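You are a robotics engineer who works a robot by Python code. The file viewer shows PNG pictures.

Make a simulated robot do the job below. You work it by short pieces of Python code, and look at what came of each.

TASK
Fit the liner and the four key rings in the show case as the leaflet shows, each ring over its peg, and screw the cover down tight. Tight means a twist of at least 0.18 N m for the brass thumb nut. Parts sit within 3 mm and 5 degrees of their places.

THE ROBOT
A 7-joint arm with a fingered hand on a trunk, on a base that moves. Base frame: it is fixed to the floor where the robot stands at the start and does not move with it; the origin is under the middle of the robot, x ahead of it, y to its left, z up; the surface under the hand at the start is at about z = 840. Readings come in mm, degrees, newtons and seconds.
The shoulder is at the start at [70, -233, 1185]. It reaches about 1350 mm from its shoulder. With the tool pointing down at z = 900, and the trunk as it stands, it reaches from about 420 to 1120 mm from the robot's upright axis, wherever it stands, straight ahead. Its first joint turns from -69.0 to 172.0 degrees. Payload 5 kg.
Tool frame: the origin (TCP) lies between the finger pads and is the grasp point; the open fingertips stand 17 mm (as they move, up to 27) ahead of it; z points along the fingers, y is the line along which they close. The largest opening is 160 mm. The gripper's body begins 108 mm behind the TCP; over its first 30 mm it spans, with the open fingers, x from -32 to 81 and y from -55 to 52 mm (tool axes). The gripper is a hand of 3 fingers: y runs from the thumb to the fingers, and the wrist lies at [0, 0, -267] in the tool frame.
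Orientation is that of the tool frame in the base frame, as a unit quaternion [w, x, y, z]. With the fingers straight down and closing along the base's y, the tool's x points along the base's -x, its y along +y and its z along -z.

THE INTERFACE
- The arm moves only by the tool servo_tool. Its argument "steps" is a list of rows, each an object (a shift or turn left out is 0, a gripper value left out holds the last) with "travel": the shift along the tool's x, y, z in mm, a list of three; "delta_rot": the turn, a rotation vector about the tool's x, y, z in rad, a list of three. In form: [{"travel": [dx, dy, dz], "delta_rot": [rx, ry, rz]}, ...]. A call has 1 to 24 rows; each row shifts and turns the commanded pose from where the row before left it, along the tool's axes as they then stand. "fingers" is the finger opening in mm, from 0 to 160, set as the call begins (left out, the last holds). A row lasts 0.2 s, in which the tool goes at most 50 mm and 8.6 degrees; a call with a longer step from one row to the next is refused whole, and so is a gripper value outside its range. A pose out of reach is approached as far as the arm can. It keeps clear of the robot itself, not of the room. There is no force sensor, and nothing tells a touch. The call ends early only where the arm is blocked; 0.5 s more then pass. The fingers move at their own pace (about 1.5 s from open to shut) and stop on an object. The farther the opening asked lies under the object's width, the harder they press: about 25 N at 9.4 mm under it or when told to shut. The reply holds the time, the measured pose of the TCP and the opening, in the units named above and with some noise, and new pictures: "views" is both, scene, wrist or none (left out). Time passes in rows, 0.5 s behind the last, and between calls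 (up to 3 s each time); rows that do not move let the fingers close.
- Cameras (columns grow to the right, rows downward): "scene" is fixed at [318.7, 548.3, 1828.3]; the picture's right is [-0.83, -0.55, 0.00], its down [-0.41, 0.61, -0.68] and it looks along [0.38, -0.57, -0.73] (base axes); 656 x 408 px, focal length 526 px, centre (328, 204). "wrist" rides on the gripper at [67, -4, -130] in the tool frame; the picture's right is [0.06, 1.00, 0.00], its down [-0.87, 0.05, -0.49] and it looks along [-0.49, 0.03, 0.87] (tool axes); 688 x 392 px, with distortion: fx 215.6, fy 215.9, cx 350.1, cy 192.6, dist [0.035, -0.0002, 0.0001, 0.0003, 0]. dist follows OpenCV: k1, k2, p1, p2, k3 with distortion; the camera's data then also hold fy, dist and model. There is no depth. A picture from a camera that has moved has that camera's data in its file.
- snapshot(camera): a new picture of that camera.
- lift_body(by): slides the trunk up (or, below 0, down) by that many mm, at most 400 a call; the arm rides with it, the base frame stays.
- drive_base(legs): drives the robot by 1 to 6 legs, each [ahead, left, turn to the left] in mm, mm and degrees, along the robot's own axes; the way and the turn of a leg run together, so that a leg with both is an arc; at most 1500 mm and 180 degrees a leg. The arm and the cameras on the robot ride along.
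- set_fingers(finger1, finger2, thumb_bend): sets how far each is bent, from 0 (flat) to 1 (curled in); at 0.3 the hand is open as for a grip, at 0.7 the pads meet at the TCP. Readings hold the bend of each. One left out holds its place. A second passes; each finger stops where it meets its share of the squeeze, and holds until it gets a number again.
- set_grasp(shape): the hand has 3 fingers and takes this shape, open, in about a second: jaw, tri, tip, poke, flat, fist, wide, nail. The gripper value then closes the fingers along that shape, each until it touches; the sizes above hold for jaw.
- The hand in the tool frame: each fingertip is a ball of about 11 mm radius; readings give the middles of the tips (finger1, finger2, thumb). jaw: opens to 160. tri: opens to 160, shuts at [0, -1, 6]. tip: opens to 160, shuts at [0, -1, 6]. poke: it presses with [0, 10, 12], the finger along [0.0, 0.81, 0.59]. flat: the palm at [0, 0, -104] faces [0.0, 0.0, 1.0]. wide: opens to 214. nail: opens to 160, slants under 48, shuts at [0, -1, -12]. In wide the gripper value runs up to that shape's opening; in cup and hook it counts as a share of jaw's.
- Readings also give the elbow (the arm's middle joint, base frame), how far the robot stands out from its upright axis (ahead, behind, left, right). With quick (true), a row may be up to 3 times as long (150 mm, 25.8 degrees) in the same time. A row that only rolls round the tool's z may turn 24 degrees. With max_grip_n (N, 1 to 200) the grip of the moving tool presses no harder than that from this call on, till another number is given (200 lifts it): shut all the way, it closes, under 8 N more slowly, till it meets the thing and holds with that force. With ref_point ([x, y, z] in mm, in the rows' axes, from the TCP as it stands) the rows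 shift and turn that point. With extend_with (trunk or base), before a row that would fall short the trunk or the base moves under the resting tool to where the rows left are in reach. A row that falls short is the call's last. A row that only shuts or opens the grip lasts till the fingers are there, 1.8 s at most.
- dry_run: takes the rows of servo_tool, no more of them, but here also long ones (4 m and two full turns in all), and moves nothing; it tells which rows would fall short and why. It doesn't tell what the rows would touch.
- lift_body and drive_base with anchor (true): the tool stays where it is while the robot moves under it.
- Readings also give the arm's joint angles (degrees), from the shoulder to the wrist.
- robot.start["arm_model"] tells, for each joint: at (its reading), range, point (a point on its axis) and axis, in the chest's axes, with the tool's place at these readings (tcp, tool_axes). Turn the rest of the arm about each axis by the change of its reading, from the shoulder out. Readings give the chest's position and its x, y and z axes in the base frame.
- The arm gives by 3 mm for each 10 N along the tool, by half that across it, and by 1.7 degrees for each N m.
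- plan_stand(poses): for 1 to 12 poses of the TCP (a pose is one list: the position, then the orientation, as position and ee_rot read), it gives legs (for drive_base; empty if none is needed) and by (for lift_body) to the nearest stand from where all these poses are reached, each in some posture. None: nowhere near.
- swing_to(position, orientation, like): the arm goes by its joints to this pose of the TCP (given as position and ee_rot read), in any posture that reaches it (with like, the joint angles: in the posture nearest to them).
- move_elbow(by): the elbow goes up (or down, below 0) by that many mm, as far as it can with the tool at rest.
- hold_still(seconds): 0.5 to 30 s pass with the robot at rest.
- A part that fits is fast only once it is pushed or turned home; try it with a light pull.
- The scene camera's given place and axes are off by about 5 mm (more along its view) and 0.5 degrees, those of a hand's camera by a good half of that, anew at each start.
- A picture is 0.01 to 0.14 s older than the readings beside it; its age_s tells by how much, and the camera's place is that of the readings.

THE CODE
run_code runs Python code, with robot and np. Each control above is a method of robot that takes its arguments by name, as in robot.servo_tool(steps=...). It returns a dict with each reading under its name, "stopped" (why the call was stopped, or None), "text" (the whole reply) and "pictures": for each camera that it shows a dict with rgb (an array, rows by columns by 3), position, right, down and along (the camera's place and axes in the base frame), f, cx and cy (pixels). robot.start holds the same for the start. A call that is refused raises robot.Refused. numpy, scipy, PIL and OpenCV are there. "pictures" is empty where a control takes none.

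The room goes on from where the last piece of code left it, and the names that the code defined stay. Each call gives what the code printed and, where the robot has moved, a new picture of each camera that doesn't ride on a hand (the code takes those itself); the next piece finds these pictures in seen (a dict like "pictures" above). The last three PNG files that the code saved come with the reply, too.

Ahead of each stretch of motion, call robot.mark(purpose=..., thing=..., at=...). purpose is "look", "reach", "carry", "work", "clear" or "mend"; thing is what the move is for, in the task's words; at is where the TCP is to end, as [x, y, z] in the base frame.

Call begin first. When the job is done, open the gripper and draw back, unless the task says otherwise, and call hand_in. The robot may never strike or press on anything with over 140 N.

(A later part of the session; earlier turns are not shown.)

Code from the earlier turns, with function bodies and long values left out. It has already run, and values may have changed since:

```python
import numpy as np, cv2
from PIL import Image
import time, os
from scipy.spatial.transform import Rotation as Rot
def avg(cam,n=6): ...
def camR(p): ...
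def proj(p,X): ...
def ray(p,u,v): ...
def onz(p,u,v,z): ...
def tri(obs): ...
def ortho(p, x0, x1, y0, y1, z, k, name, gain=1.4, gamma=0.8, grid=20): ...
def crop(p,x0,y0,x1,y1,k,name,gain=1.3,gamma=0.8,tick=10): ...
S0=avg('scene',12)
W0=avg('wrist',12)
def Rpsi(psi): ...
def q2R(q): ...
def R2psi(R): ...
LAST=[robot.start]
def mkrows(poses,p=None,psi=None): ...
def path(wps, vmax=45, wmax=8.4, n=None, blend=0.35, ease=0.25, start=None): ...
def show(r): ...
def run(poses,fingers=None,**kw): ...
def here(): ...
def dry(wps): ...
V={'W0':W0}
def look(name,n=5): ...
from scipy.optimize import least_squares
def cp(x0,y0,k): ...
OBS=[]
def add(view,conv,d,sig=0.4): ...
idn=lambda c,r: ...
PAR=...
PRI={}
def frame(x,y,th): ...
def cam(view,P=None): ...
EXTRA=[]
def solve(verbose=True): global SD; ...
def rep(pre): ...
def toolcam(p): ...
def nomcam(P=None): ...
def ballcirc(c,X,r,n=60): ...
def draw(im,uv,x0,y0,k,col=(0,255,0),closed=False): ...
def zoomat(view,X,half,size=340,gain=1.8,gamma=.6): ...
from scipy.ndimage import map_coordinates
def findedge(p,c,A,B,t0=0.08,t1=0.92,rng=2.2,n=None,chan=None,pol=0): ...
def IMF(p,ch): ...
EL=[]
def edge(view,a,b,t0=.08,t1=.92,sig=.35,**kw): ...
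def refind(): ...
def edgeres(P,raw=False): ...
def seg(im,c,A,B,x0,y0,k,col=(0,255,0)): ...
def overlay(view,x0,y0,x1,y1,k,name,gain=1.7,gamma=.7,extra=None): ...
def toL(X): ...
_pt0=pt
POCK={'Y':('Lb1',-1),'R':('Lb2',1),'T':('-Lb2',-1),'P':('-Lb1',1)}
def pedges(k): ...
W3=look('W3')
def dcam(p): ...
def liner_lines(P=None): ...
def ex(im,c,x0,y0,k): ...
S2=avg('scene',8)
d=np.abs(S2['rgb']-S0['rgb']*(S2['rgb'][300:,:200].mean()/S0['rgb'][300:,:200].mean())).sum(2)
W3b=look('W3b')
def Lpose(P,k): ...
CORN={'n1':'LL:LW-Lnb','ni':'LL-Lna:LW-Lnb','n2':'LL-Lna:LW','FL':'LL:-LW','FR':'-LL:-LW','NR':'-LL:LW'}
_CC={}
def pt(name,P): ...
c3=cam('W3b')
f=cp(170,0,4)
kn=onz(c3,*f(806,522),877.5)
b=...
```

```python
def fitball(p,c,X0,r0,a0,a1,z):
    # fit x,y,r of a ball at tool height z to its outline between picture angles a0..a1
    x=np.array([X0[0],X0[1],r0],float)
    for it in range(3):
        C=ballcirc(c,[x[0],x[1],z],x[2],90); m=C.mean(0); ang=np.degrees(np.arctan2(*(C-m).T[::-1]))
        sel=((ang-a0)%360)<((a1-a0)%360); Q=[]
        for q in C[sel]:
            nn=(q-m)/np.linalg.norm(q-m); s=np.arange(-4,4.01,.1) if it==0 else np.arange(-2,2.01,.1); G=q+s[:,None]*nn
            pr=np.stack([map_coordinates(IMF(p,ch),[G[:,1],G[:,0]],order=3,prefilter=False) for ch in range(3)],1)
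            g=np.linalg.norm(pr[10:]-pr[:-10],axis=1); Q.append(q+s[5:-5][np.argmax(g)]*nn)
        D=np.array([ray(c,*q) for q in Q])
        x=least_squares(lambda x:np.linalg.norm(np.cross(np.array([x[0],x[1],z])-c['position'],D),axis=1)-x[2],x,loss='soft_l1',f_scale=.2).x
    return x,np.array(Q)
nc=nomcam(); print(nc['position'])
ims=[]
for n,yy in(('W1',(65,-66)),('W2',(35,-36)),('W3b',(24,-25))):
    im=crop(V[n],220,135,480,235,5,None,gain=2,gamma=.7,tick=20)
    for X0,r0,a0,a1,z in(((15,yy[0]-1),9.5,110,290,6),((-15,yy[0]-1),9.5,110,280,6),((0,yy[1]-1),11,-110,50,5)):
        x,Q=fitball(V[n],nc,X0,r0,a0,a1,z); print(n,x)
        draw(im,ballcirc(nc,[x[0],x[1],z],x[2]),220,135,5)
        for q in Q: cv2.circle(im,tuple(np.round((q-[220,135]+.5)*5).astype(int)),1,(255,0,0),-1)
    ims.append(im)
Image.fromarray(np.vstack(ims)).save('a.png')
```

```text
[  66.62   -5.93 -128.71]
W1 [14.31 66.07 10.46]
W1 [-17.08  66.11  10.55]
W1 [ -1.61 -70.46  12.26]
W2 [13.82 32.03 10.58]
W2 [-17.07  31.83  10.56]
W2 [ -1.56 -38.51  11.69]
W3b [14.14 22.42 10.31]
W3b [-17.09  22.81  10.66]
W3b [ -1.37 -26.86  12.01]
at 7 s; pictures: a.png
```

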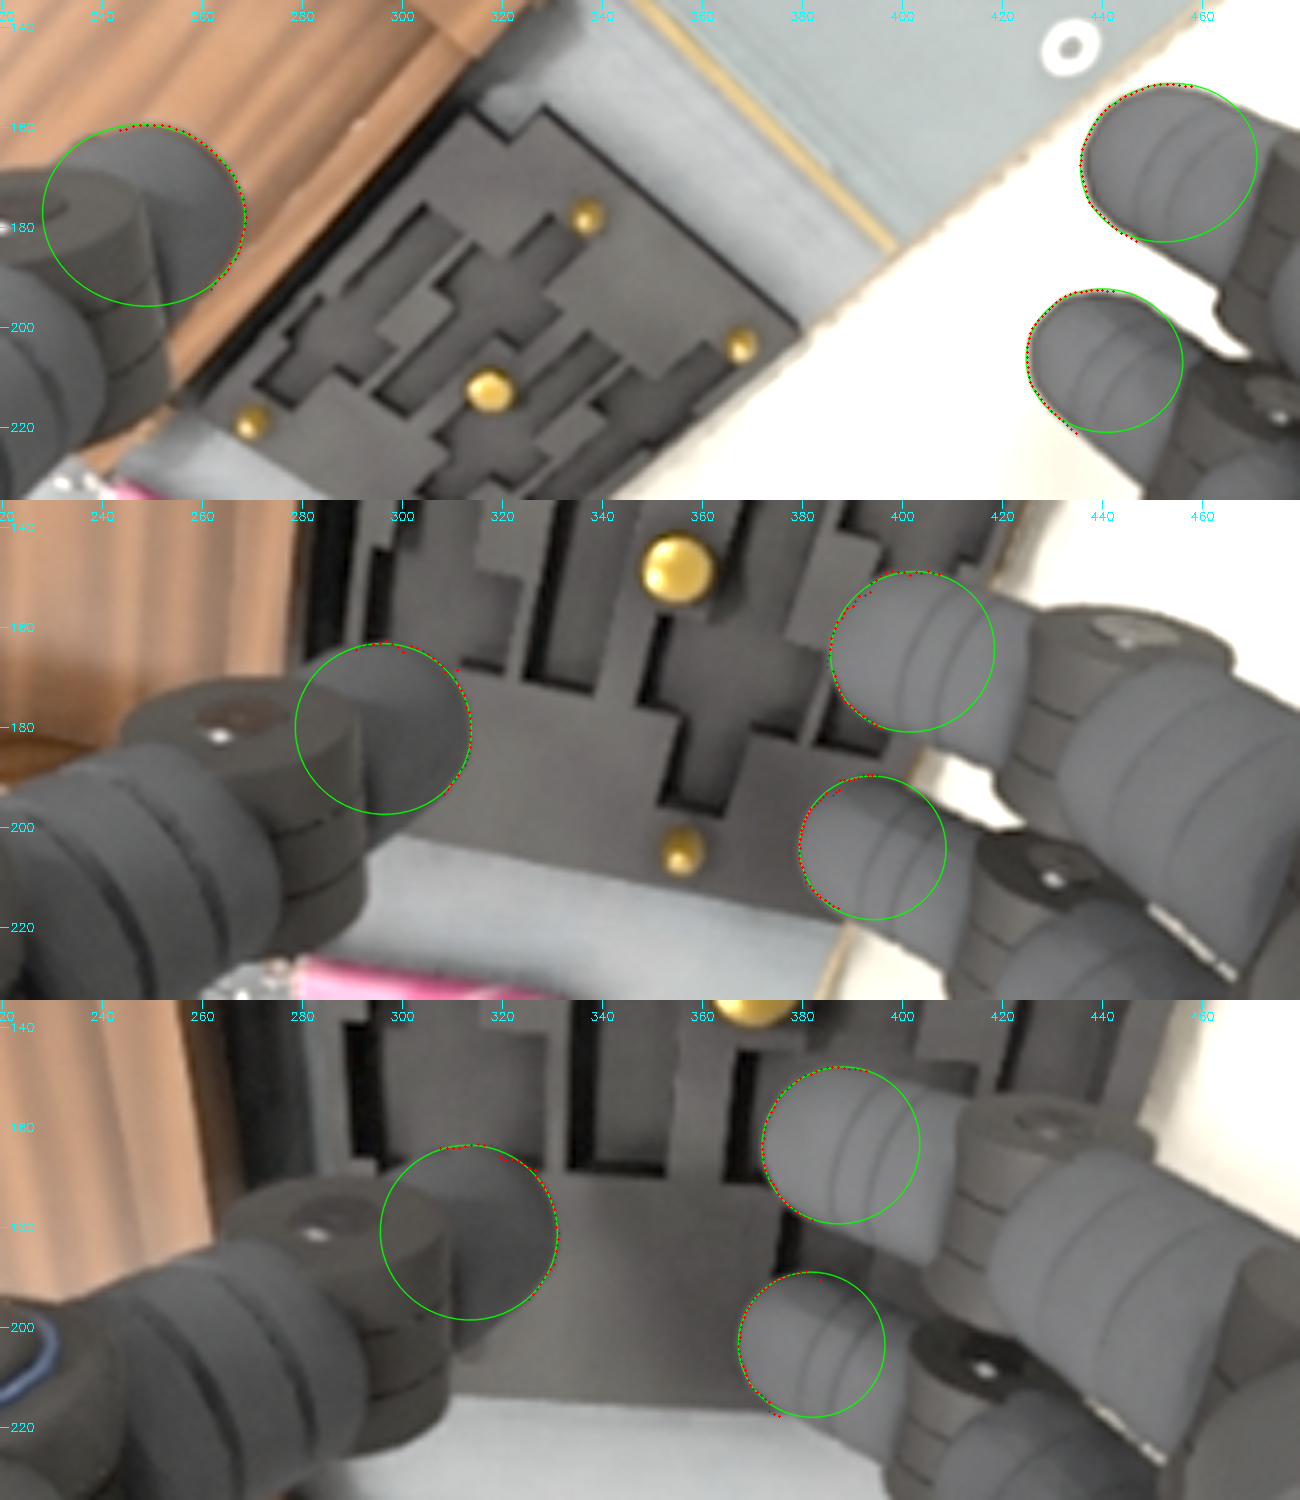

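```python
TIPO=[]
for n,yy in(('W1',(65,-66)),('W2',(35,-36)),('W3b',(24,-25))):
    for j,(X0,r0,a0,a1,z) in enumerate((((15,yy[0]-1),9.5,110,290,6),((-15,yy[0]-1),9.5,110,280,6),((0,yy[1]-1),11,-110,50,5))):
        x,Q=fitball(V[n],nc,X0,r0,a0,a1,z); t=np.array(V[n]['read']['fingertips'][j]); t[0]=X0[0]; t[2]=(t[2]+2*z)/3
        TIPO.append((proj(nc,[x[0],x[1],z]),t))
RN=np.mean([toolcam(V[n])[1] for n in('W0','W1','W2','W3b')],0); u_,_,vt=np.linalg.svd(RN); RN=u_@vt
print(RN)
def nomcam(P=None):
    P=PAR if P is None else P
    d=np.array([P.get('mount'+str(i),0.) for i in range(6)])
    q={k:W0[k] for k in('f','fy','cx','cy','dist')}
    q['position']=np.array([67.,-4,-130])+d[:3]@RN; q['right'],q['down'],q['along']=Rot.from_rotvec(np.radians(d[3:])).as_matrix()@RN
    return q
def tipres(P): return (proj(nomcam(P),np.array([t for q,t in TIPO]))-np.array([q for q,t in TIPO]))/0.7
EXTRA[:]=[edgeres,tipres]
for it in range(2): refind(); solve(it==1)
for pre in('C','L','scene','mount','board','W','cknob','hole'): rep(pre)
print(tipres(PAR)*.7, nomcam()['position'])
def tcp(view):
    c=cam(view); n=nomcam(); R=camR(c).T@camR(n); return c['position']-R@n['position'],R
for n in('W1','W2','W3b'):
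    p_,R_=tcp(n); print(n,p_-V[n]['cmd'][:3],R2psi(R_)-V[n]['cmd'][3],np.degrees(R_[:2,2]))
```

```text
[[ 0.06  1.   -0.  ]
 [-0.87  0.05 -0.49]
 [-0.49  0.03  0.87]]
cost 57.57069894702984 791
  big ('W0', 'L_FR') [-0.02  1.65]
  big ('W2', 'C_-i+i_r') [ 0.4 -2.6]
Cx=613.57(0.5)  Cy=-287.40(0.6)  Cth=-9.93(0.1)  CLo=115.48(0.3)  CLi=85.08(0.3)  CLs=101.30(0.9)  CWo=78.74(0.2)  CWi=67.28(0.2)  Czb=884.88(0.9)  Czr=873.03(0.9)  Czs=900.39(2.1)
Lx=766.82(0.4)  Ly=-320.63(0.6)  Lth=170.04(0.1)  LL=85.12(0.3)  LW=67.15(0.3)  Lna=16.06(0.2)  Lnb=16.12(0.2)  Lz=863.79(1.1)  Lb1=51.00(0.2)  Lb2=19.02(0.1)  Lhw=8.90(0.0)  La1=61.66(0.3)  La2=36.98(0.2)  La3=13.00(0.1)  Lx@1=779.77(0.4)  Ly@1=-293.16(0.6)  Lth@1=169.80(0.1)  Lz@1=863.93(1.0)  Lta@1=0.21(0.2)  Ltb@1=0.06(0.3)  Lkz=8.95(0.8)
scene0=-1.32(3.6)  scene1=-1.35(3.2)  scene2=-1.81(3.2)  scene3=0.16(0.1)  scene4=-0.05(0.2)  scene5=0.06(0.1)
mount0=-1.01(0.3)  mount1=-1.87(0.3)  mount2=5.32(0.5)  mount3=0.00(0.1)  mount4=-0.03(0.1)  mount5=0.07(0.1)
board.x=891.66(1.2)  board.y=-23.39(0.7)  board.z=851.54(1.8)
W0_0=-0.14(0.4)  W0_1=-0.02(0.4)  W0_2=-0.16(0.4)  W0_3=-0.03(0.1)  W0_4=0.05(0.1)  W0_5=0.04(0.1)  W1_0=0.19(0.4)  W1_1=0.15(0.4)  W1_2=0.01(0.3)  W1_3=0.01(0.1)  W1_4=-0.10(0.1)  W1_5=-0.01(0.1)  W2_0=-0.05(0.3)  W2_1=0.18(0.4)  W2_2=0.06(0.3)  W2_3=0.09(0.1)  W2_4=0.02(0.1)  W2_5=0.02(0.1)  W3b_0=-0.13(0.3)  W3b_1=-0.51(0.4)  W3b_2=0.05(0.4)  W3b_3=-0.05(0.1)  W3b_4=0.01(0.1)  W3b_5=-0.04(0.1)
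cknob.x=750.29(0.9)  cknob.y=-105.90(0.9)  cknob.z=881.49(2.8)
holeN.x=651.33(0.6)  holeN.y=-86.72(0.6)  holeN.z=868.70(1.3)  holeF.x=848.86(1.0)  holeF.y=-125.19(0.8)  holeF.z=867.93(2.1)
[[-0.83  0.39]
 [ 0.12 -0.25]
 [ 0.08 -0.1 ]
 [ 0.8  -0.23]
 [ 0.19 -0.02]
 [ 0.07  0.16]
 [ 0.27  0.22]
 [-0.38 -0.27]
 [-0.11  0.21]] [  65.95   -4.95 -124.45]
W1 [2.46 1.44 2.36] -0.09219406249745532 [ 0.25 -0.03]
W2 [0.4  0.35 1.72] 0.18757176307333623 [-0.13  0.1 ]
W3b [-1.13 -0.04  2.5 ] 0.2008234232683037 [-0.12  0.19]
at 7 s; pictures: none, as the robot has not moved
```

```python
robot.mark(purpose='reach',thing='liner',at=[778,-292,880])
r=run(np.vstack([path([(777.8,-292.3,902,-100),(777.8,-292.3,884,-100)],vmax=16,blend=.4),[(777.8,-292.3,880,-100),(777.8,-292.3,878,-100)]]))
W4=look('W4',3); print(tcp('W4')[0], dcam(W4))
def exL(k):
    def ex(im,c,x0,y0,kk):
        for a,b in liner_lines(): seg(im,c,pt(a+k,PAR),pt(b+k,PAR),x0,y0,kk)
    return ex
overlay('W4',170,0,550,280,4,'a.png',extra=exL('@1'))
```

```text
t 7.9 pos [774.8, -290.7, 882.2] psi -99.98 tilt [-0.31  0.19] cmd [ 777.8 -292.3  878. ] -100.0 w 26.7 stop None
   tips [[15.2, 22.6, 6.1], [-15.2, 22.5, 6.6], [-0.7, -24.2, 3.8]] q [118.3, 40.0, -126.2, 103.0, -68.8, 17.0, 159.2]
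W4 cam in cmd tool frame [  66.17   -5.37 -133.6 ] along [-0.49  0.03  0.87] right [0.07 1.   0.01]
[ 775.82 -292.62  881.5 ] [-1.5  -0.58  3.6 ]
at 8 s; pictures: scene, a.png
```

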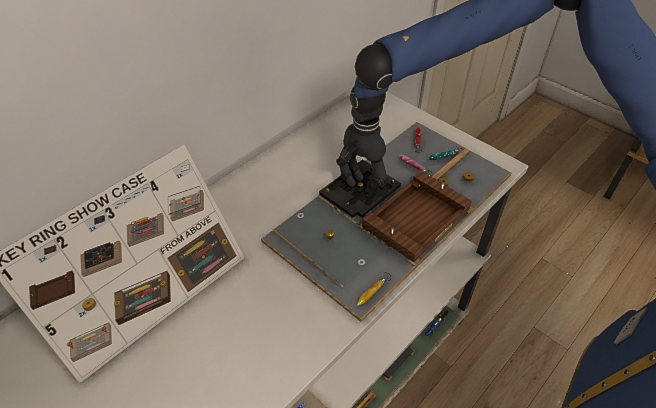

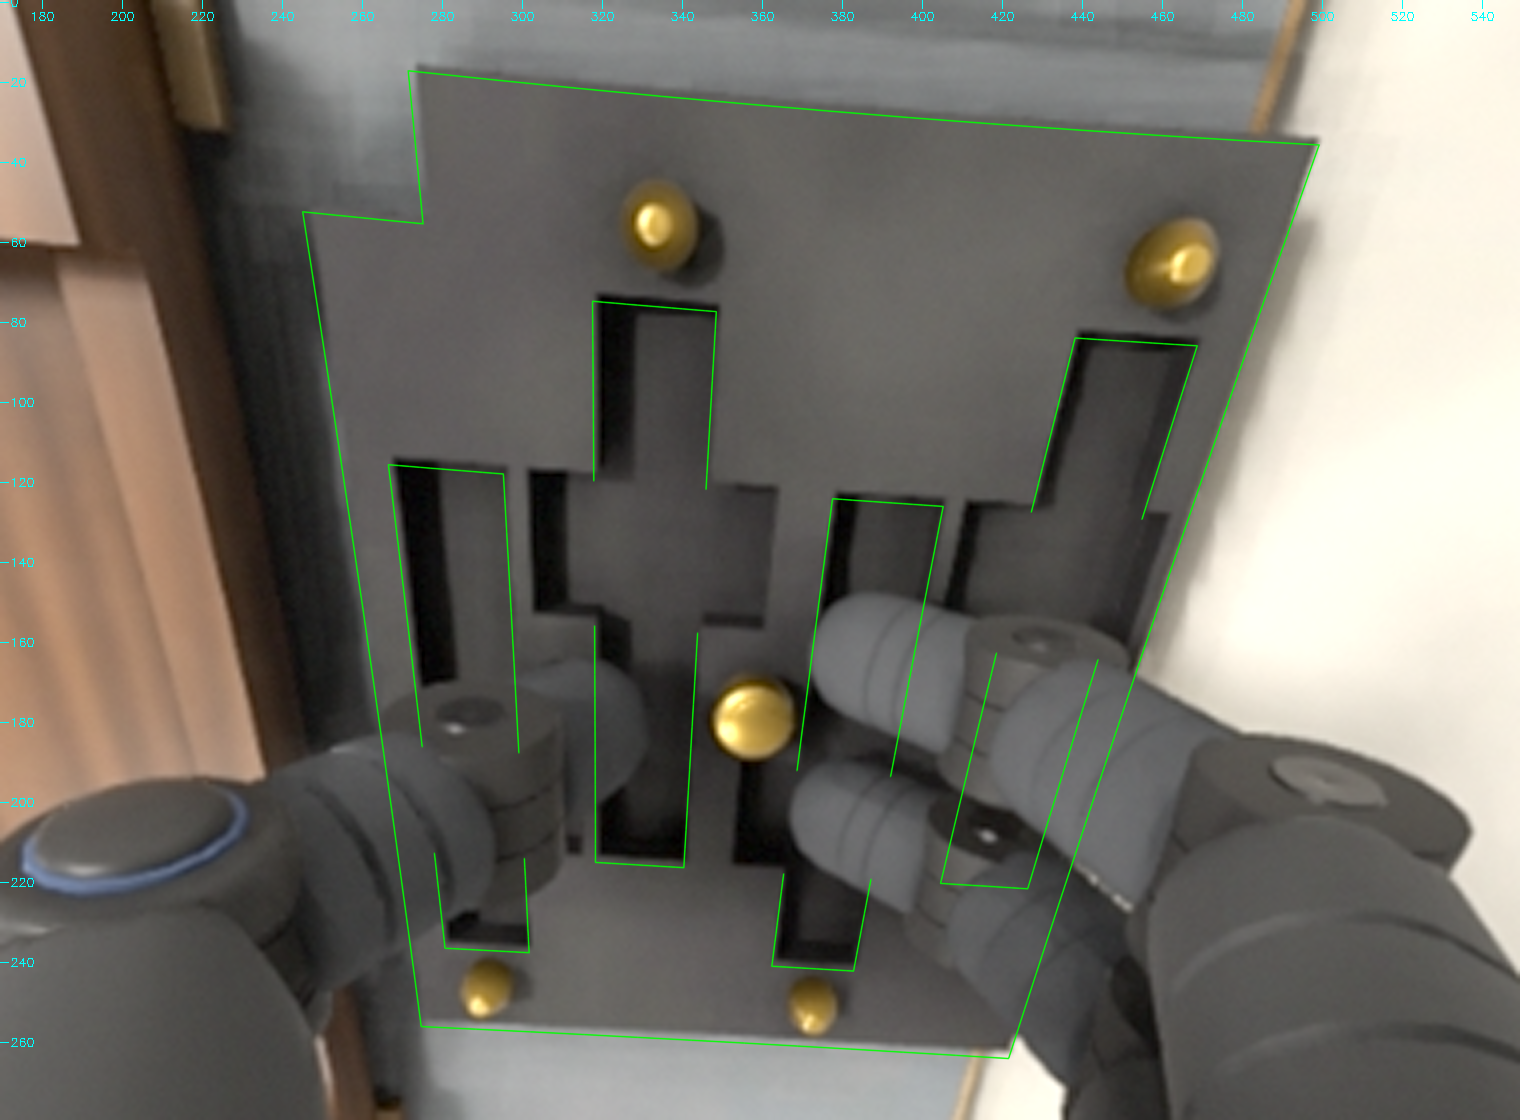

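```python
r=run([here()],fingers=0,max_grip_n=15)
W5=look('W5',3)
robot.mark(purpose='carry',thing='liner',at=[615,-287,885])
h=here()
r=run([h+[0,0,4,0],h+[0,0,12,0],h+[0,0,24,0]])
W6=look('W6',4)
a=crop(W5,170,0,550,280,2,None,gain=1.7,gamma=.7,tick=20); b=crop(W6,170,0,550,280,2,None,gain=1.7,gamma=.7,tick=20)
Image.fromarray(np.hstack([a,b])).save('a.png')
```

```text
t 9.0 pos [774.4, -291.2, 882.6] psi -99.98 tilt [-0.47  0.2 ] cmd [ 777.8 -292.3  878. ] -100.0 w 20.0 stop None
   tips [[14.5, 16.8, 5.2], [-15.6, 17.2, 6.4], [0.5, -22.8, 4.2]] q [118.2, 39.9, -126.1, 102.7, -68.9, 17.2, 159.1]
W5 cam in cmd tool frame [  66.61   -4.03 -133.8 ] along [-0.49  0.02  0.87] right [0.06 1.   0.01]
t 10.8 pos [775.8, -290.8, 902.3] psi -99.82 tilt [-0.07  0.09] cmd [ 777.8 -292.3  902. ] -100.0 w 0.0 stop None
   tips [[15.0, 3.7, 5.0], [-14.4, 4.1, 4.7], [0.4, -7.6, 2.7]] q [120.1, 39.9, -126.2, 103.1, -69.5, 18.3, 159.2]
W6 cam in cmd tool frame [  67.     -4.71 -131.2 ] along [-0.49  0.03  0.87] right [0.06 1.   0.  ]
at 11 s; pictures: scene, a.png
```

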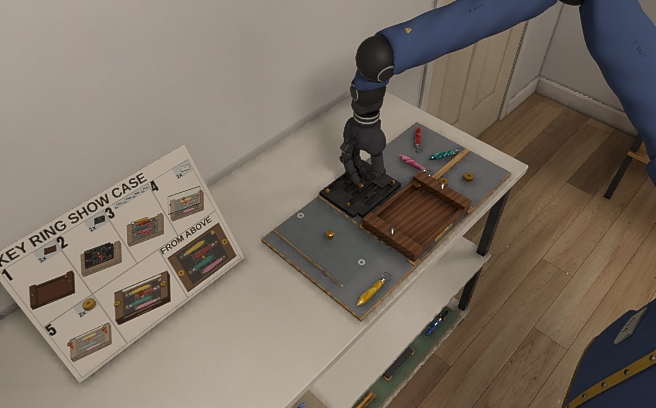

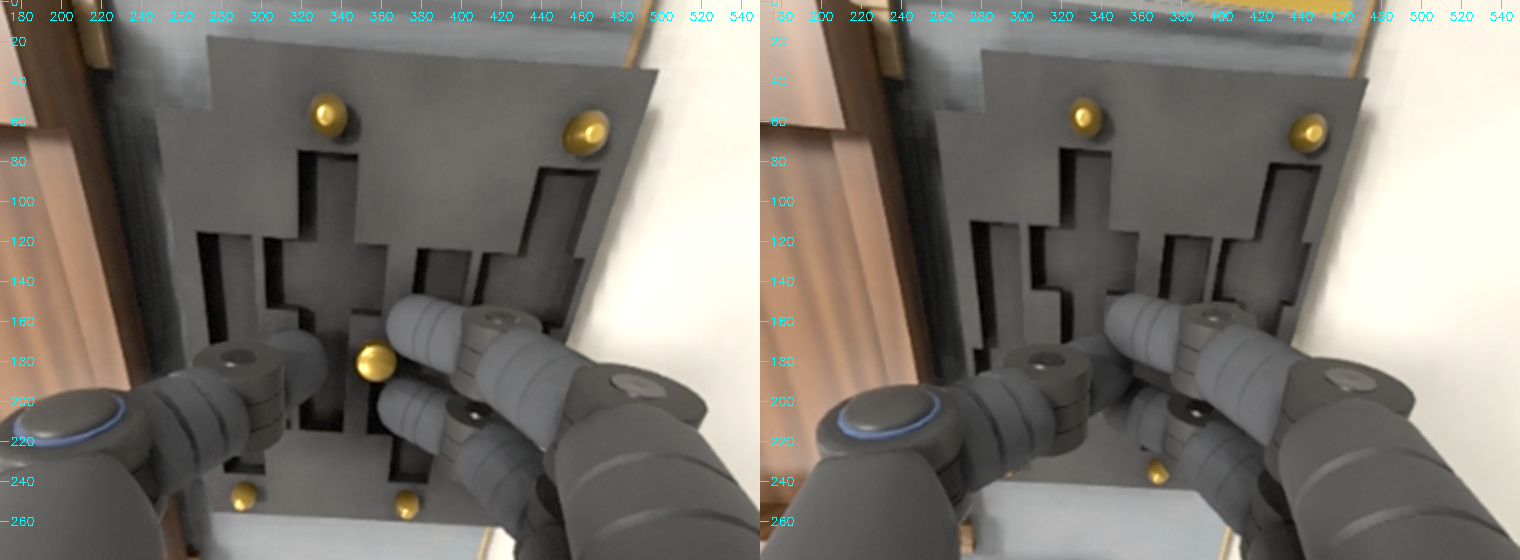

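```python
def addliner(view,k,pocks,outer,rng=2.4):
    for kk,l in pocks.items():
        for e in l: a,b=pedges(kk)[e]; edge(view,a+k,b+k,.2,.8,sig=.3,rng=rng)
    for a,b,t0,t1 in outer: edge(view,a+k,b+k,t0,t1,rng=rng)
PK={'Y':['tip'],'R':['head','h+','h-'],'T':['tip'],'P':['head','h+','h-']}
for v in('W4','W5','W6'):
    addliner(v,'@1',PK,[('L_n1','L_FL',.05,.8),('L_n1','L_ni',.2,.8),('L_ni','L_n2',.15,.6),('L_FR','L_NR',.35,.85),('L_FL','L_FR',.1,.35)])
    for i in range(6): PRI[v+'_'+str(i)]=(0,(.7,.12)[i>2])
for v in('W0','W1','W2','W3b'):
    for i in range(6): PRI[v+'_'+str(i)]=(0,(.7,.12)[i>2])
solve(False)
for it in range(2): refind(); solve(it==1)
for pre in('C','L','mount','W4','W5','W6'): rep(pre)
for v,a,b,e in edgeres(PAR,True):
    if v in('W4','W5','W6') and (abs(e.mean())>.2 or e.std()>.2): print(v,a,b,len(e),'%.2f %.2f'%(e.mean(),e.std()))
for n in('W3b','W4','W5','W6'):
    p_,R_=tcp(n); print(n,p_,p_-V[n]['cmd'][:3],R2psi(R_)-V[n]['cmd'][3],np.degrees(R_[:2,2]))
a=crop(W4,280,140,430,240,5,None,gain=2.5,gamma=.7,tick=20); b=crop(W5,280,140,430,240,5,None,gain=2.5,gamma=.7,tick=20)
c=crop(W6,280,140,430,240,5,None,gain=2.5,gamma=.7,tick=20); d=crop(W3b,280,140,430,240,5,None,gain=2.5,gamma=.7,tick=20)
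Image.fromarray(np.vstack([np.hstack([d,a]),np.hstack([b,c])])).save('a.png')
S3=avg('scene',6); crop(S3,325,125,405,205,14,'b.png',gain=2.2,gamma=.6)
crop(S0,205,170,260,225,16,'c.png',gain=2,gamma=.7)
```

```text
Traceback (most recent call last):
  File "code24", line 12, in <module>
    solve(False)
    ~~~~~^^^^^^^
  File "code11", line 66, in solve
    s=least_squares(res,[PAR[k] for k in keys],loss='soft_l1',f_scale=1.5); PAR.update(zip(keys,s.x))
  File "code11", line 63, in res
    out+=[(P[k]-m)/s for k,(m,s) in PRI.items()]
           ~^^^
KeyError: 'W4_0'
at 11 s; pictures: none, as the robot has not moved
```

```python
def solve(verbose=True,free=None):
    views=sorted({o[0] for o in OBS}); allv=sorted(set(views)|{e[0] for e in EL})
    for v in allv:
        if v[0]!='S':
            for i in range(6): PAR.setdefault(v+'_'+str(i),0.); PRI.setdefault(v+'_'+str(i),(0,(.7,.12)[i>2]))
    names={o[1] for o in OBS}
    for n in names:
        if n[:2] not in('C_','L_') and n+'.x' not in PAR and n[0]!='=':
            X,_=tri([(cam(o[0]),o[2],o[3]) for o in OBS if o[1]==n]); PAR[n+'.x'],PAR[n+'.y'],PAR[n+'.z']=X
    keys=[k for k in PAR if free is None or free(k)]
    G={v:[o for o in OBS if o[0]==v] for v in views}
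    def res(x):
        P=dict(PAR); P.update(zip(keys,x)); out=[]; pts={n:pt(n,P) for n in names}
        for v,oo in G.items():
            out+=list(((proj(cam(v,P),np.array([pts[o[1]] for o in oo]))-np.array([o[2:4] for o in oo]))/np.array([o[4] for o in oo])[:,None]).ravel())
        out+=[(P[k]-m)/s for k,(m,s) in PRI.items()]
        for f in EXTRA: out+=list(np.ravel(f(P)))
        return np.array(out)
    s=least_squares(res,[PAR[k] for k in keys],loss='soft_l1',f_scale=1.5,max_nfev=8); PAR.update(zip(keys,s.x))
    SD.update(zip(keys,np.sqrt(np.diag(np.linalg.pinv(s.jac.T@s.jac)))))
    if verbose:
        print('cost',s.cost,len(s.fun))
        for o in OBS:
            e=proj(cam(o[0]),pt(o[1],PAR))-o[2:4]
            if np.abs(e).max()>2.5*o[4]: print('  big',o[:2],e)
t0_=time.time()
for it in range(2): refind(); solve(it==1)
print(time.time()-t0_)
for pre in('C','L','mount','W4','W5','W6'): rep(pre)
for v,a,b,e in edgeres(PAR,True):
    if v in('W4','W5','W6') and (abs(e.mean())>.2 or e.std()>.2): print(v,a,b,len(e),'%.2f %.2f'%(e.mean(),e.std()))
for n in('W3b','W4','W5','W6'):
    p_,R_=tcp(n); print(n,p_,p_-V[n]['cmd'][:3],R2psi(R_)-V[n]['cmd'][3],np.degrees(R_[:2,2]))
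a=crop(W4,280,140,430,240,5,None,gain=2.5,gamma=.7,tick=20); b=crop(W5,280,140,430,240,5,None,gain=2.5,gamma=.7,tick=20)
c=crop(W6,280,140,430,240,5,None,gain=2.5,gamma=.7,tick=20); d=crop(W3b,280,140,430,240,5,None,gain=2.5,gamma=.7,tick=20)
Image.fromarray(np.vstack([np.hstack([d,a]),np.hstack([b,c])])).save('a.png')
S3=avg('scene',6); crop(S3,325,125,405,205,14,'b.png',gain=2.2,gamma=.6)
crop(S0,205,170,260,225,16,'c.png',gain=2,gamma=.7)
```

```text
cost 71.18752772856386 1040
  big ('W2', 'C_-i+i_r') [ 0.35 -2.56]
23.422914505004883
Cx=613.83(0.6)  Cy=-287.03(0.7)  Cth=-9.93(0.1)  CLo=115.41(0.4)  CLi=85.00(0.3)  CLs=101.24(0.9)  CWo=78.75(0.3)  CWi=67.28(0.2)  Czb=884.45(1.0)  Czr=872.58(1.0)  Czs=899.97(2.1)
Lx=767.07(0.5)  Ly=-320.39(0.7)  Lth=170.03(0.2)  LL=85.10(0.3)  LW=67.10(0.3)  Lna=15.86(0.1)  Lnb=16.10(0.1)  Lz=863.38(1.1)  Lb1=51.08(0.2)  Lb2=19.04(0.1)  Lhw=8.91(0.0)  La1=61.65(0.3)  La2=37.01(0.2)  La3=13.00(0.1)  Lx@1=780.18(0.4)  Ly@1=-292.42(0.6)  Lth@1=169.86(0.1)  Lz@1=863.48(0.9)  Lta@1=0.05(0.1)  Ltb@1=-0.01(0.2)  Lkz=9.08(0.8)
mount0=-1.05(0.3)  mount1=-1.95(0.3)  mount2=5.40(0.5)  mount3=0.03(0.1)  mount4=-0.05(0.1)  mount5=0.04(0.1)
W4_0=-0.34(0.4)  W4_1=0.41(0.4)  W4_2=-0.46(0.4)  W4_3=0.01(0.1)  W4_4=-0.00(0.1)  W4_5=0.04(0.1)
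W5_0=-0.95(0.5)  W5_1=-0.06(0.4)  W5_2=0.17(0.4)  W5_3=-0.01(0.1)  W5_4=0.02(0.1)  W5_5=0.05(0.1)
W6_0=0.79(0.5)  W6_1=0.57(0.4)  W6_2=0.49(0.4)  W6_3=0.06(0.1)  W6_4=0.01(0.1)  W6_5=-0.12(0.1)
W5 L_:La2:Lb1-Lhw@1 L_:La2:Lb1+Lhw@1 3 -0.08 0.21
W5 L_ni@1 L_n2@1 2 -0.25 0.20
W6 L_ni@1 L_n2@1 2 0.18 0.44
W3b [ 762.84 -318.24  910.25] [-0.76  0.76  2.25] 0.25467390159738557 [-0.14  0.19]
W4 [ 775.47 -292.74  882.11] [-2.33 -0.44  4.11] 0.2529555924582638 [-0.34  0.12]
W5 [ 775.68 -292.25  881.52] [-2.12  0.05  3.52] 0.10510397087062984 [-0.53  0.16]
W6 [ 777.64 -292.73  902.92] [-0.16 -0.43  0.92] 0.015758821115539945 [-0.08  0.12]
at 11 s; pictures: a.png, b.png, c.png
```

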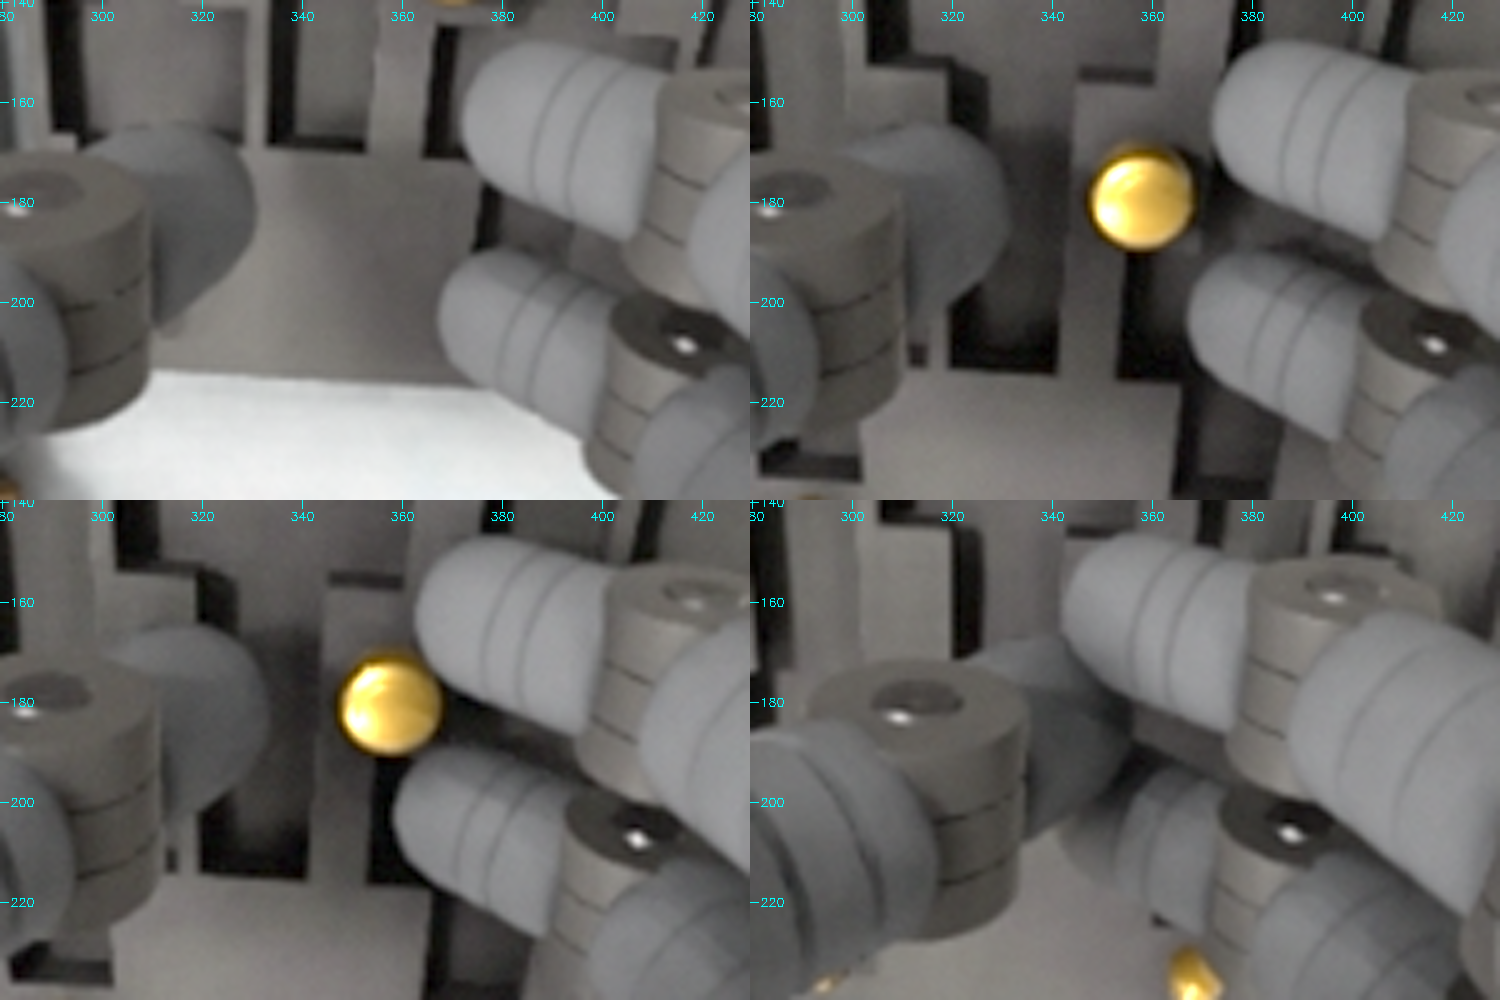

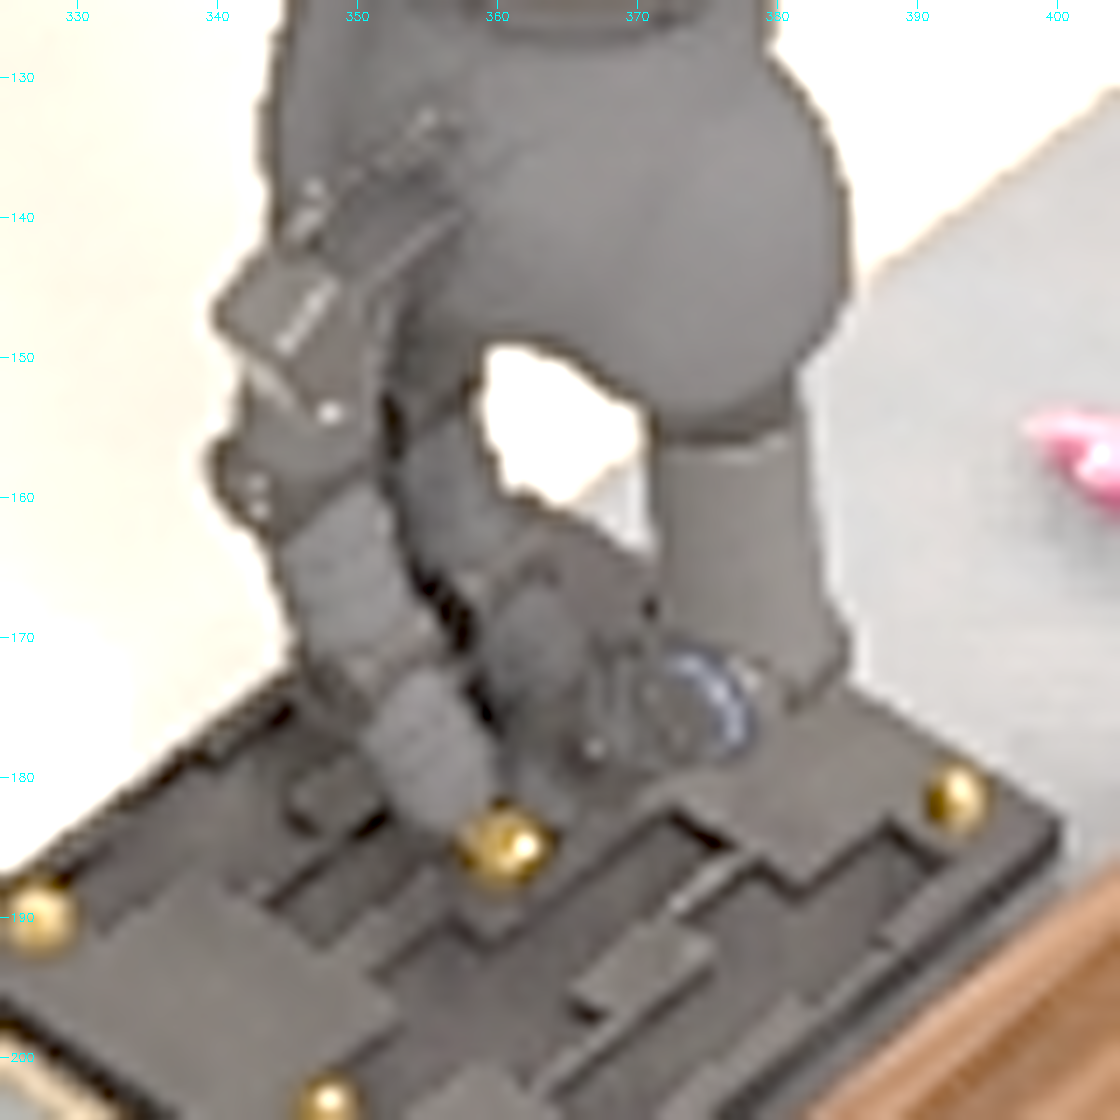

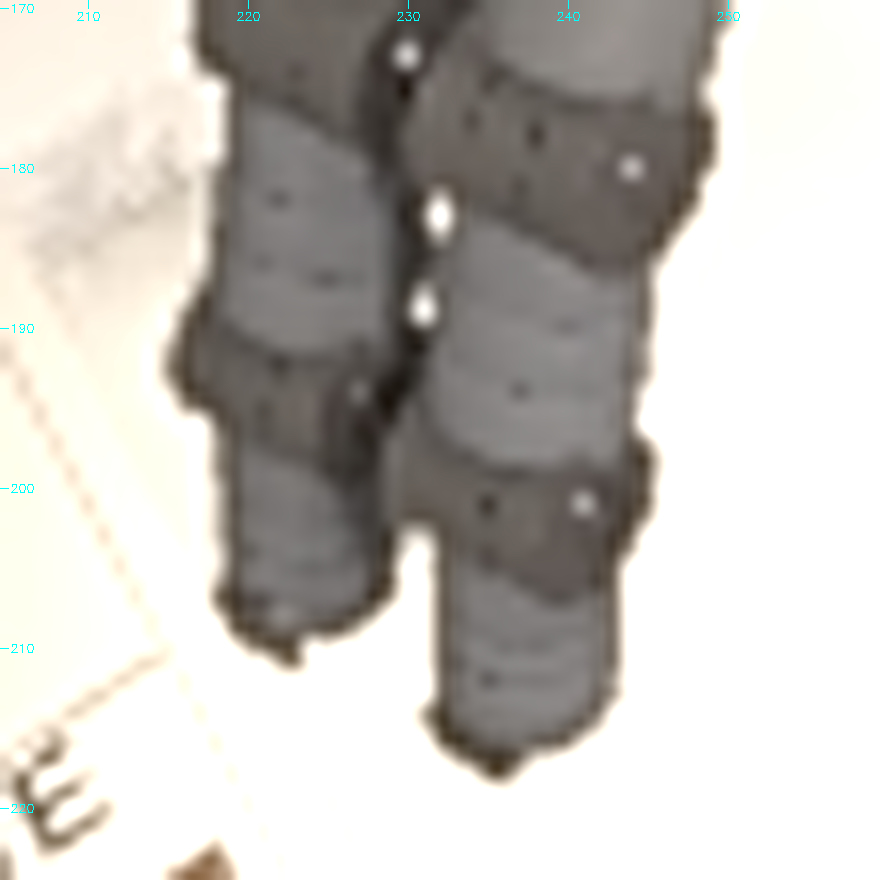

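```python
robot.mark(purpose='mend',thing='liner',at=[778,-292,866])
r=robot.set_grasp(shape='nail'); LAST.append(r); show(r)
r=run([here()],fingers=24)
W7=look('W7',4)
crop(W7,170,60,550,330,4,'a.png',gain=2.2,gamma=.7,tick=20)
S3=avg('scene',6); crop(S3,325,125,405,205,14,'b.png',gain=2.2,gamma=.6)
print(r['text'])
```

```text
t 11.7 pos [775.7, -290.7, 902.3] psi -99.82 tilt [-0.07  0.09] cmd [ 777.8 -292.3  902. ] -100.0 w 160.1 stop None
   tips [[15.2, 86.1, 9.1], [-15.9, 85.7, 9.7], [-0.3, -87.3, 7.3]] q [120.1, 39.9, -126.2, 103.1, -69.5, 18.3, 159.2]
t 14.8 pos [775.7, -290.7, 902.2] psi -99.82 tilt [-0.07  0.09] cmd [ 777.8 -292.3  902. ] -100.0 w 23.2 stop None
   tips [[15.6, 21.8, -12.0], [-15.3, 22.0, -11.5], [0.7, -24.0, -12.9]] q [120.1, 39.9, -126.2, 103.1, -69.5, 18.3, 159.2]
W7 cam in cmd tool frame [  67.     -4.71 -131.2 ] along [-0.49  0.03  0.87] right [0.06 1.   0.  ]
t: 14.8
position: [775.7, -290.7, 902.2]
ee_rot: [-0.001, 0.765, 0.644, 0.0]
width: 23.2
shape: nail
bend: [0.7, 0.7, 0.54]
fingertips: [[15.6, 21.8, -12.0], [-15.3, 22.0, -11.5], [0.7, -24.0, -12.9]]
joint angles: [120.1, 39.9, -126.2, 103.1, -69.5, 18.3, 159.2]
elbow: [467.8, -570.4, 1392.3]
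joints allow a turn about the tool's z of: [10.0, -330.0]
trunk travel left (down, up): [-575.0, 365.0]
robot x, y, heading: [-0.4, 4.0, -0.2]
stands out: [864.0, 280.0, 280.0, 676.0]
chest position: [5.5, -4.6, 1185.7]
chest axes: [[1.0, 0.0, -0.0046], [0.0, 1.0, 0.0042], [0.0046, -0.0042, 1.0]]
at 15 s; pictures: scene, a.png, b.png
```

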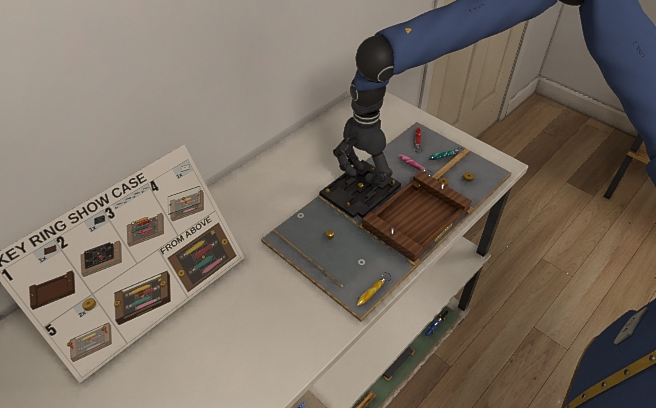

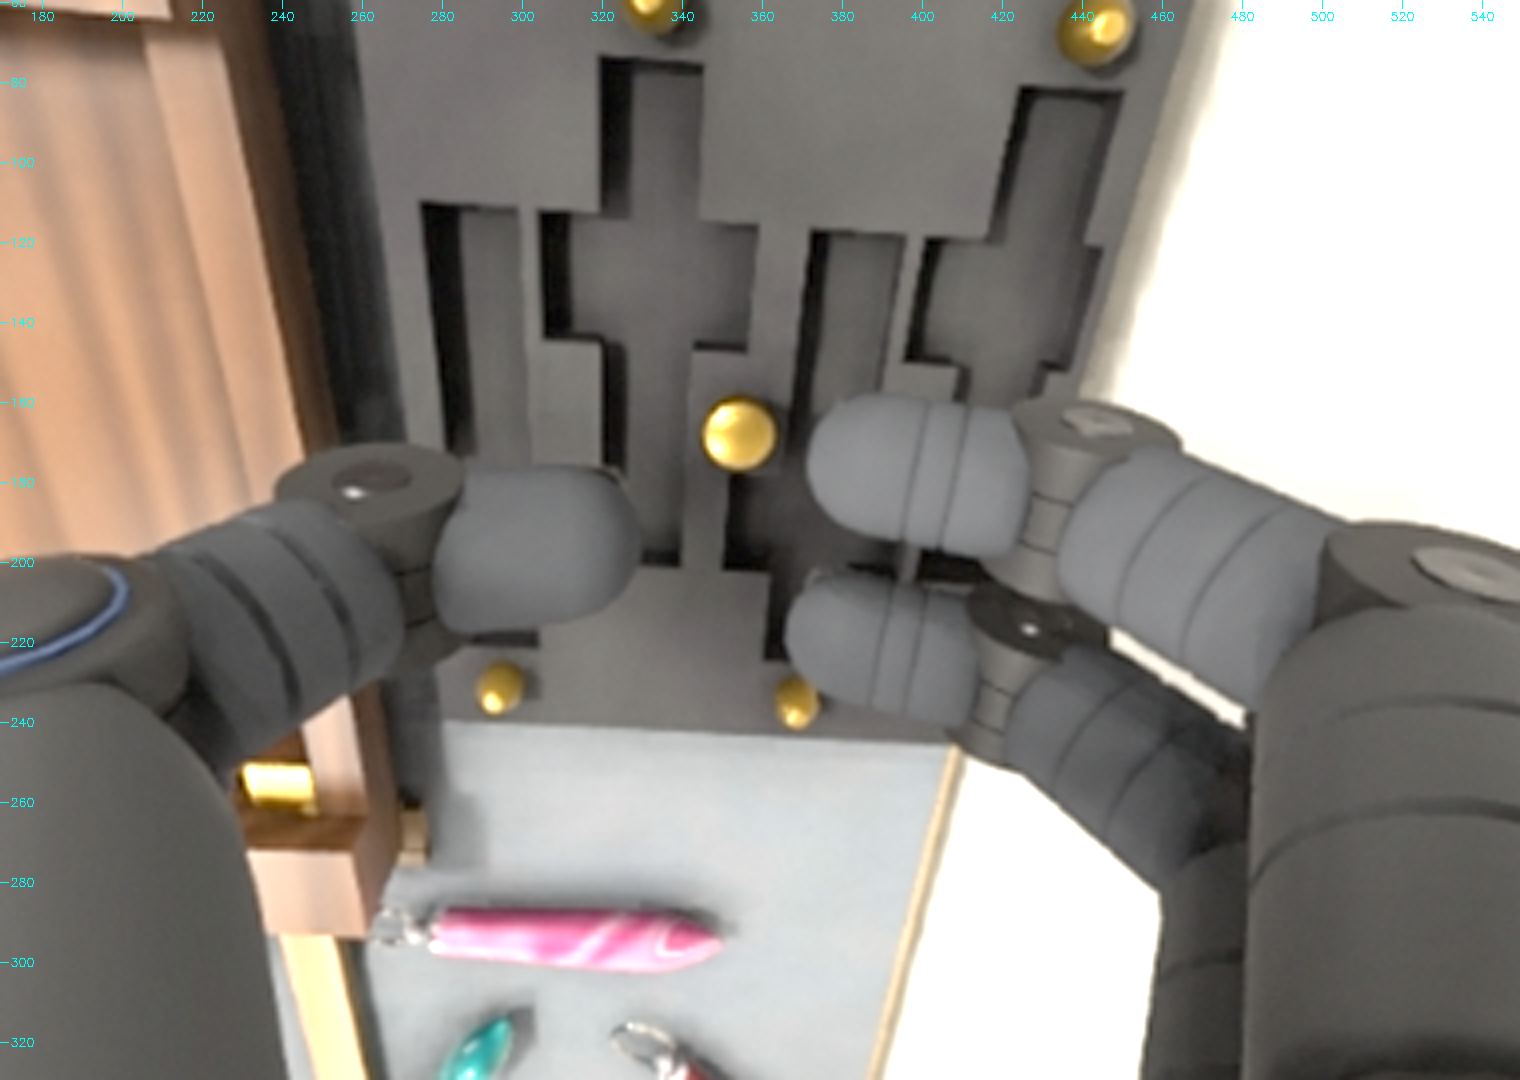

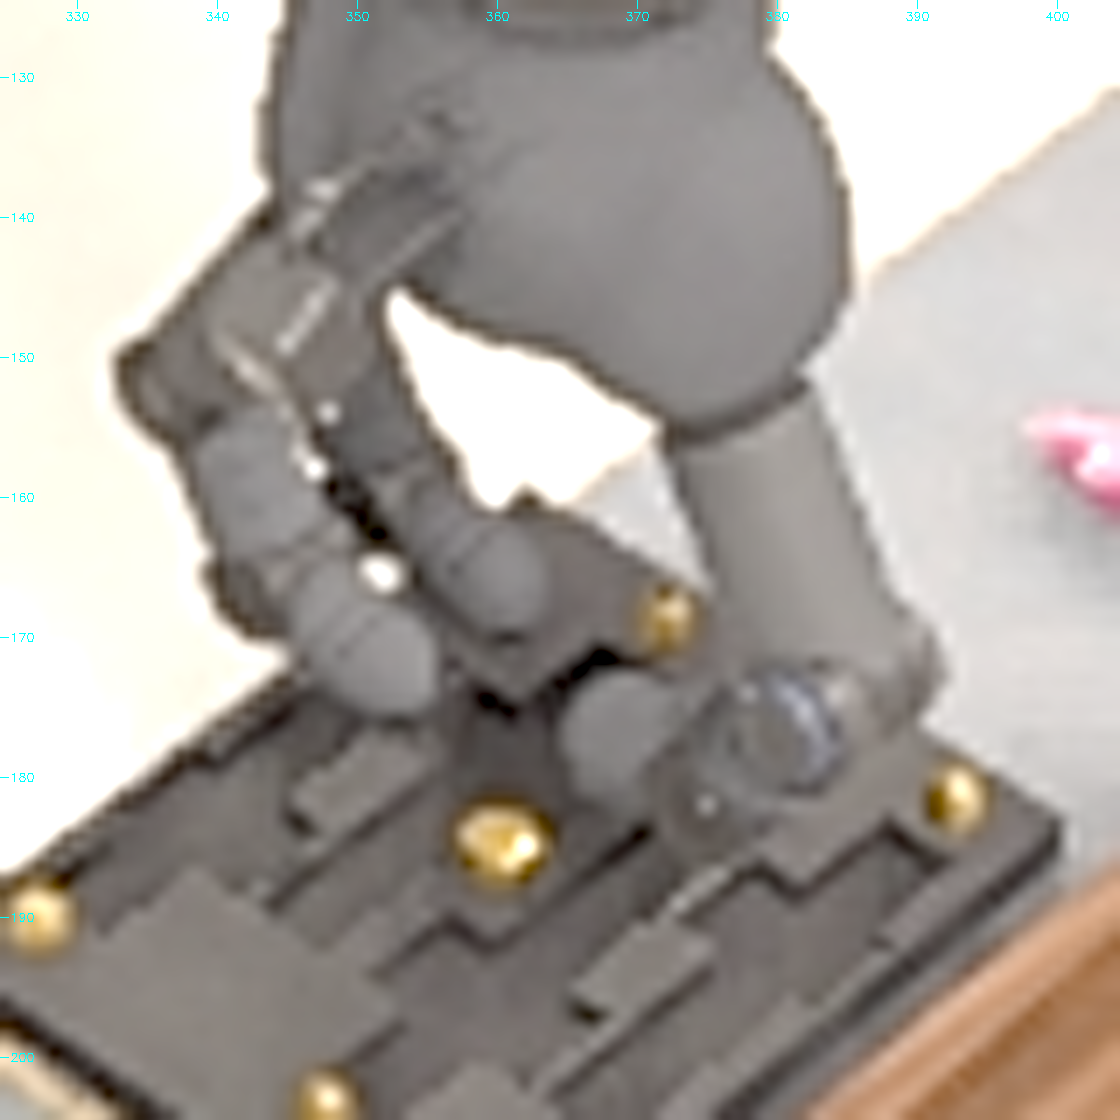

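```python
nc=nomcam()
im=crop(W7,290,145,410,240,12,None,gain=2.8,gamma=.7,tick=10)
for X0,r0,a0,a1,z in(((15,22),10.2,60,230,-11.8),((-15,22),10.2,80,220,-11.8),((0,-24),11.6,-45,100,-12.9)):
    x,Q=fitball(W7,nc,X0,r0,a0,a1,z); print(x); draw(im,ballcirc(nc,[x[0],x[1],z],x[2]),290,145,12)
Image.fromarray(im).save('a.png')
for q in[(324,176.3),(379.5,159.5),(373.3,201.7)]:
    print(q,[onz(nc,*q,z)[:2] for z in(-3,0,3)])
crop(W7,290,145,410,240,12,'b.png',gain=2.8,gamma=.7,tick=10)
```

```text
[15.49 21.88 11.19]
[-15.12  21.13  10.66]
[  0.09 -25.37  12.34]
(324, 176.3) [array([  7.97, -17.5 ]), array([  6.53, -17.81]), array([  5.1 , -18.12])]
(379.5, 159.5) [array([21.02, 15.4 ]), array([19.91, 15.9 ]), array([18.8 , 16.41])]
(373.3, 201.7) [array([-8.54, 15.14]), array([-10.39,  15.64]), array([-12.23,  16.14])]
at 15 s; pictures: a.png, b.png
```

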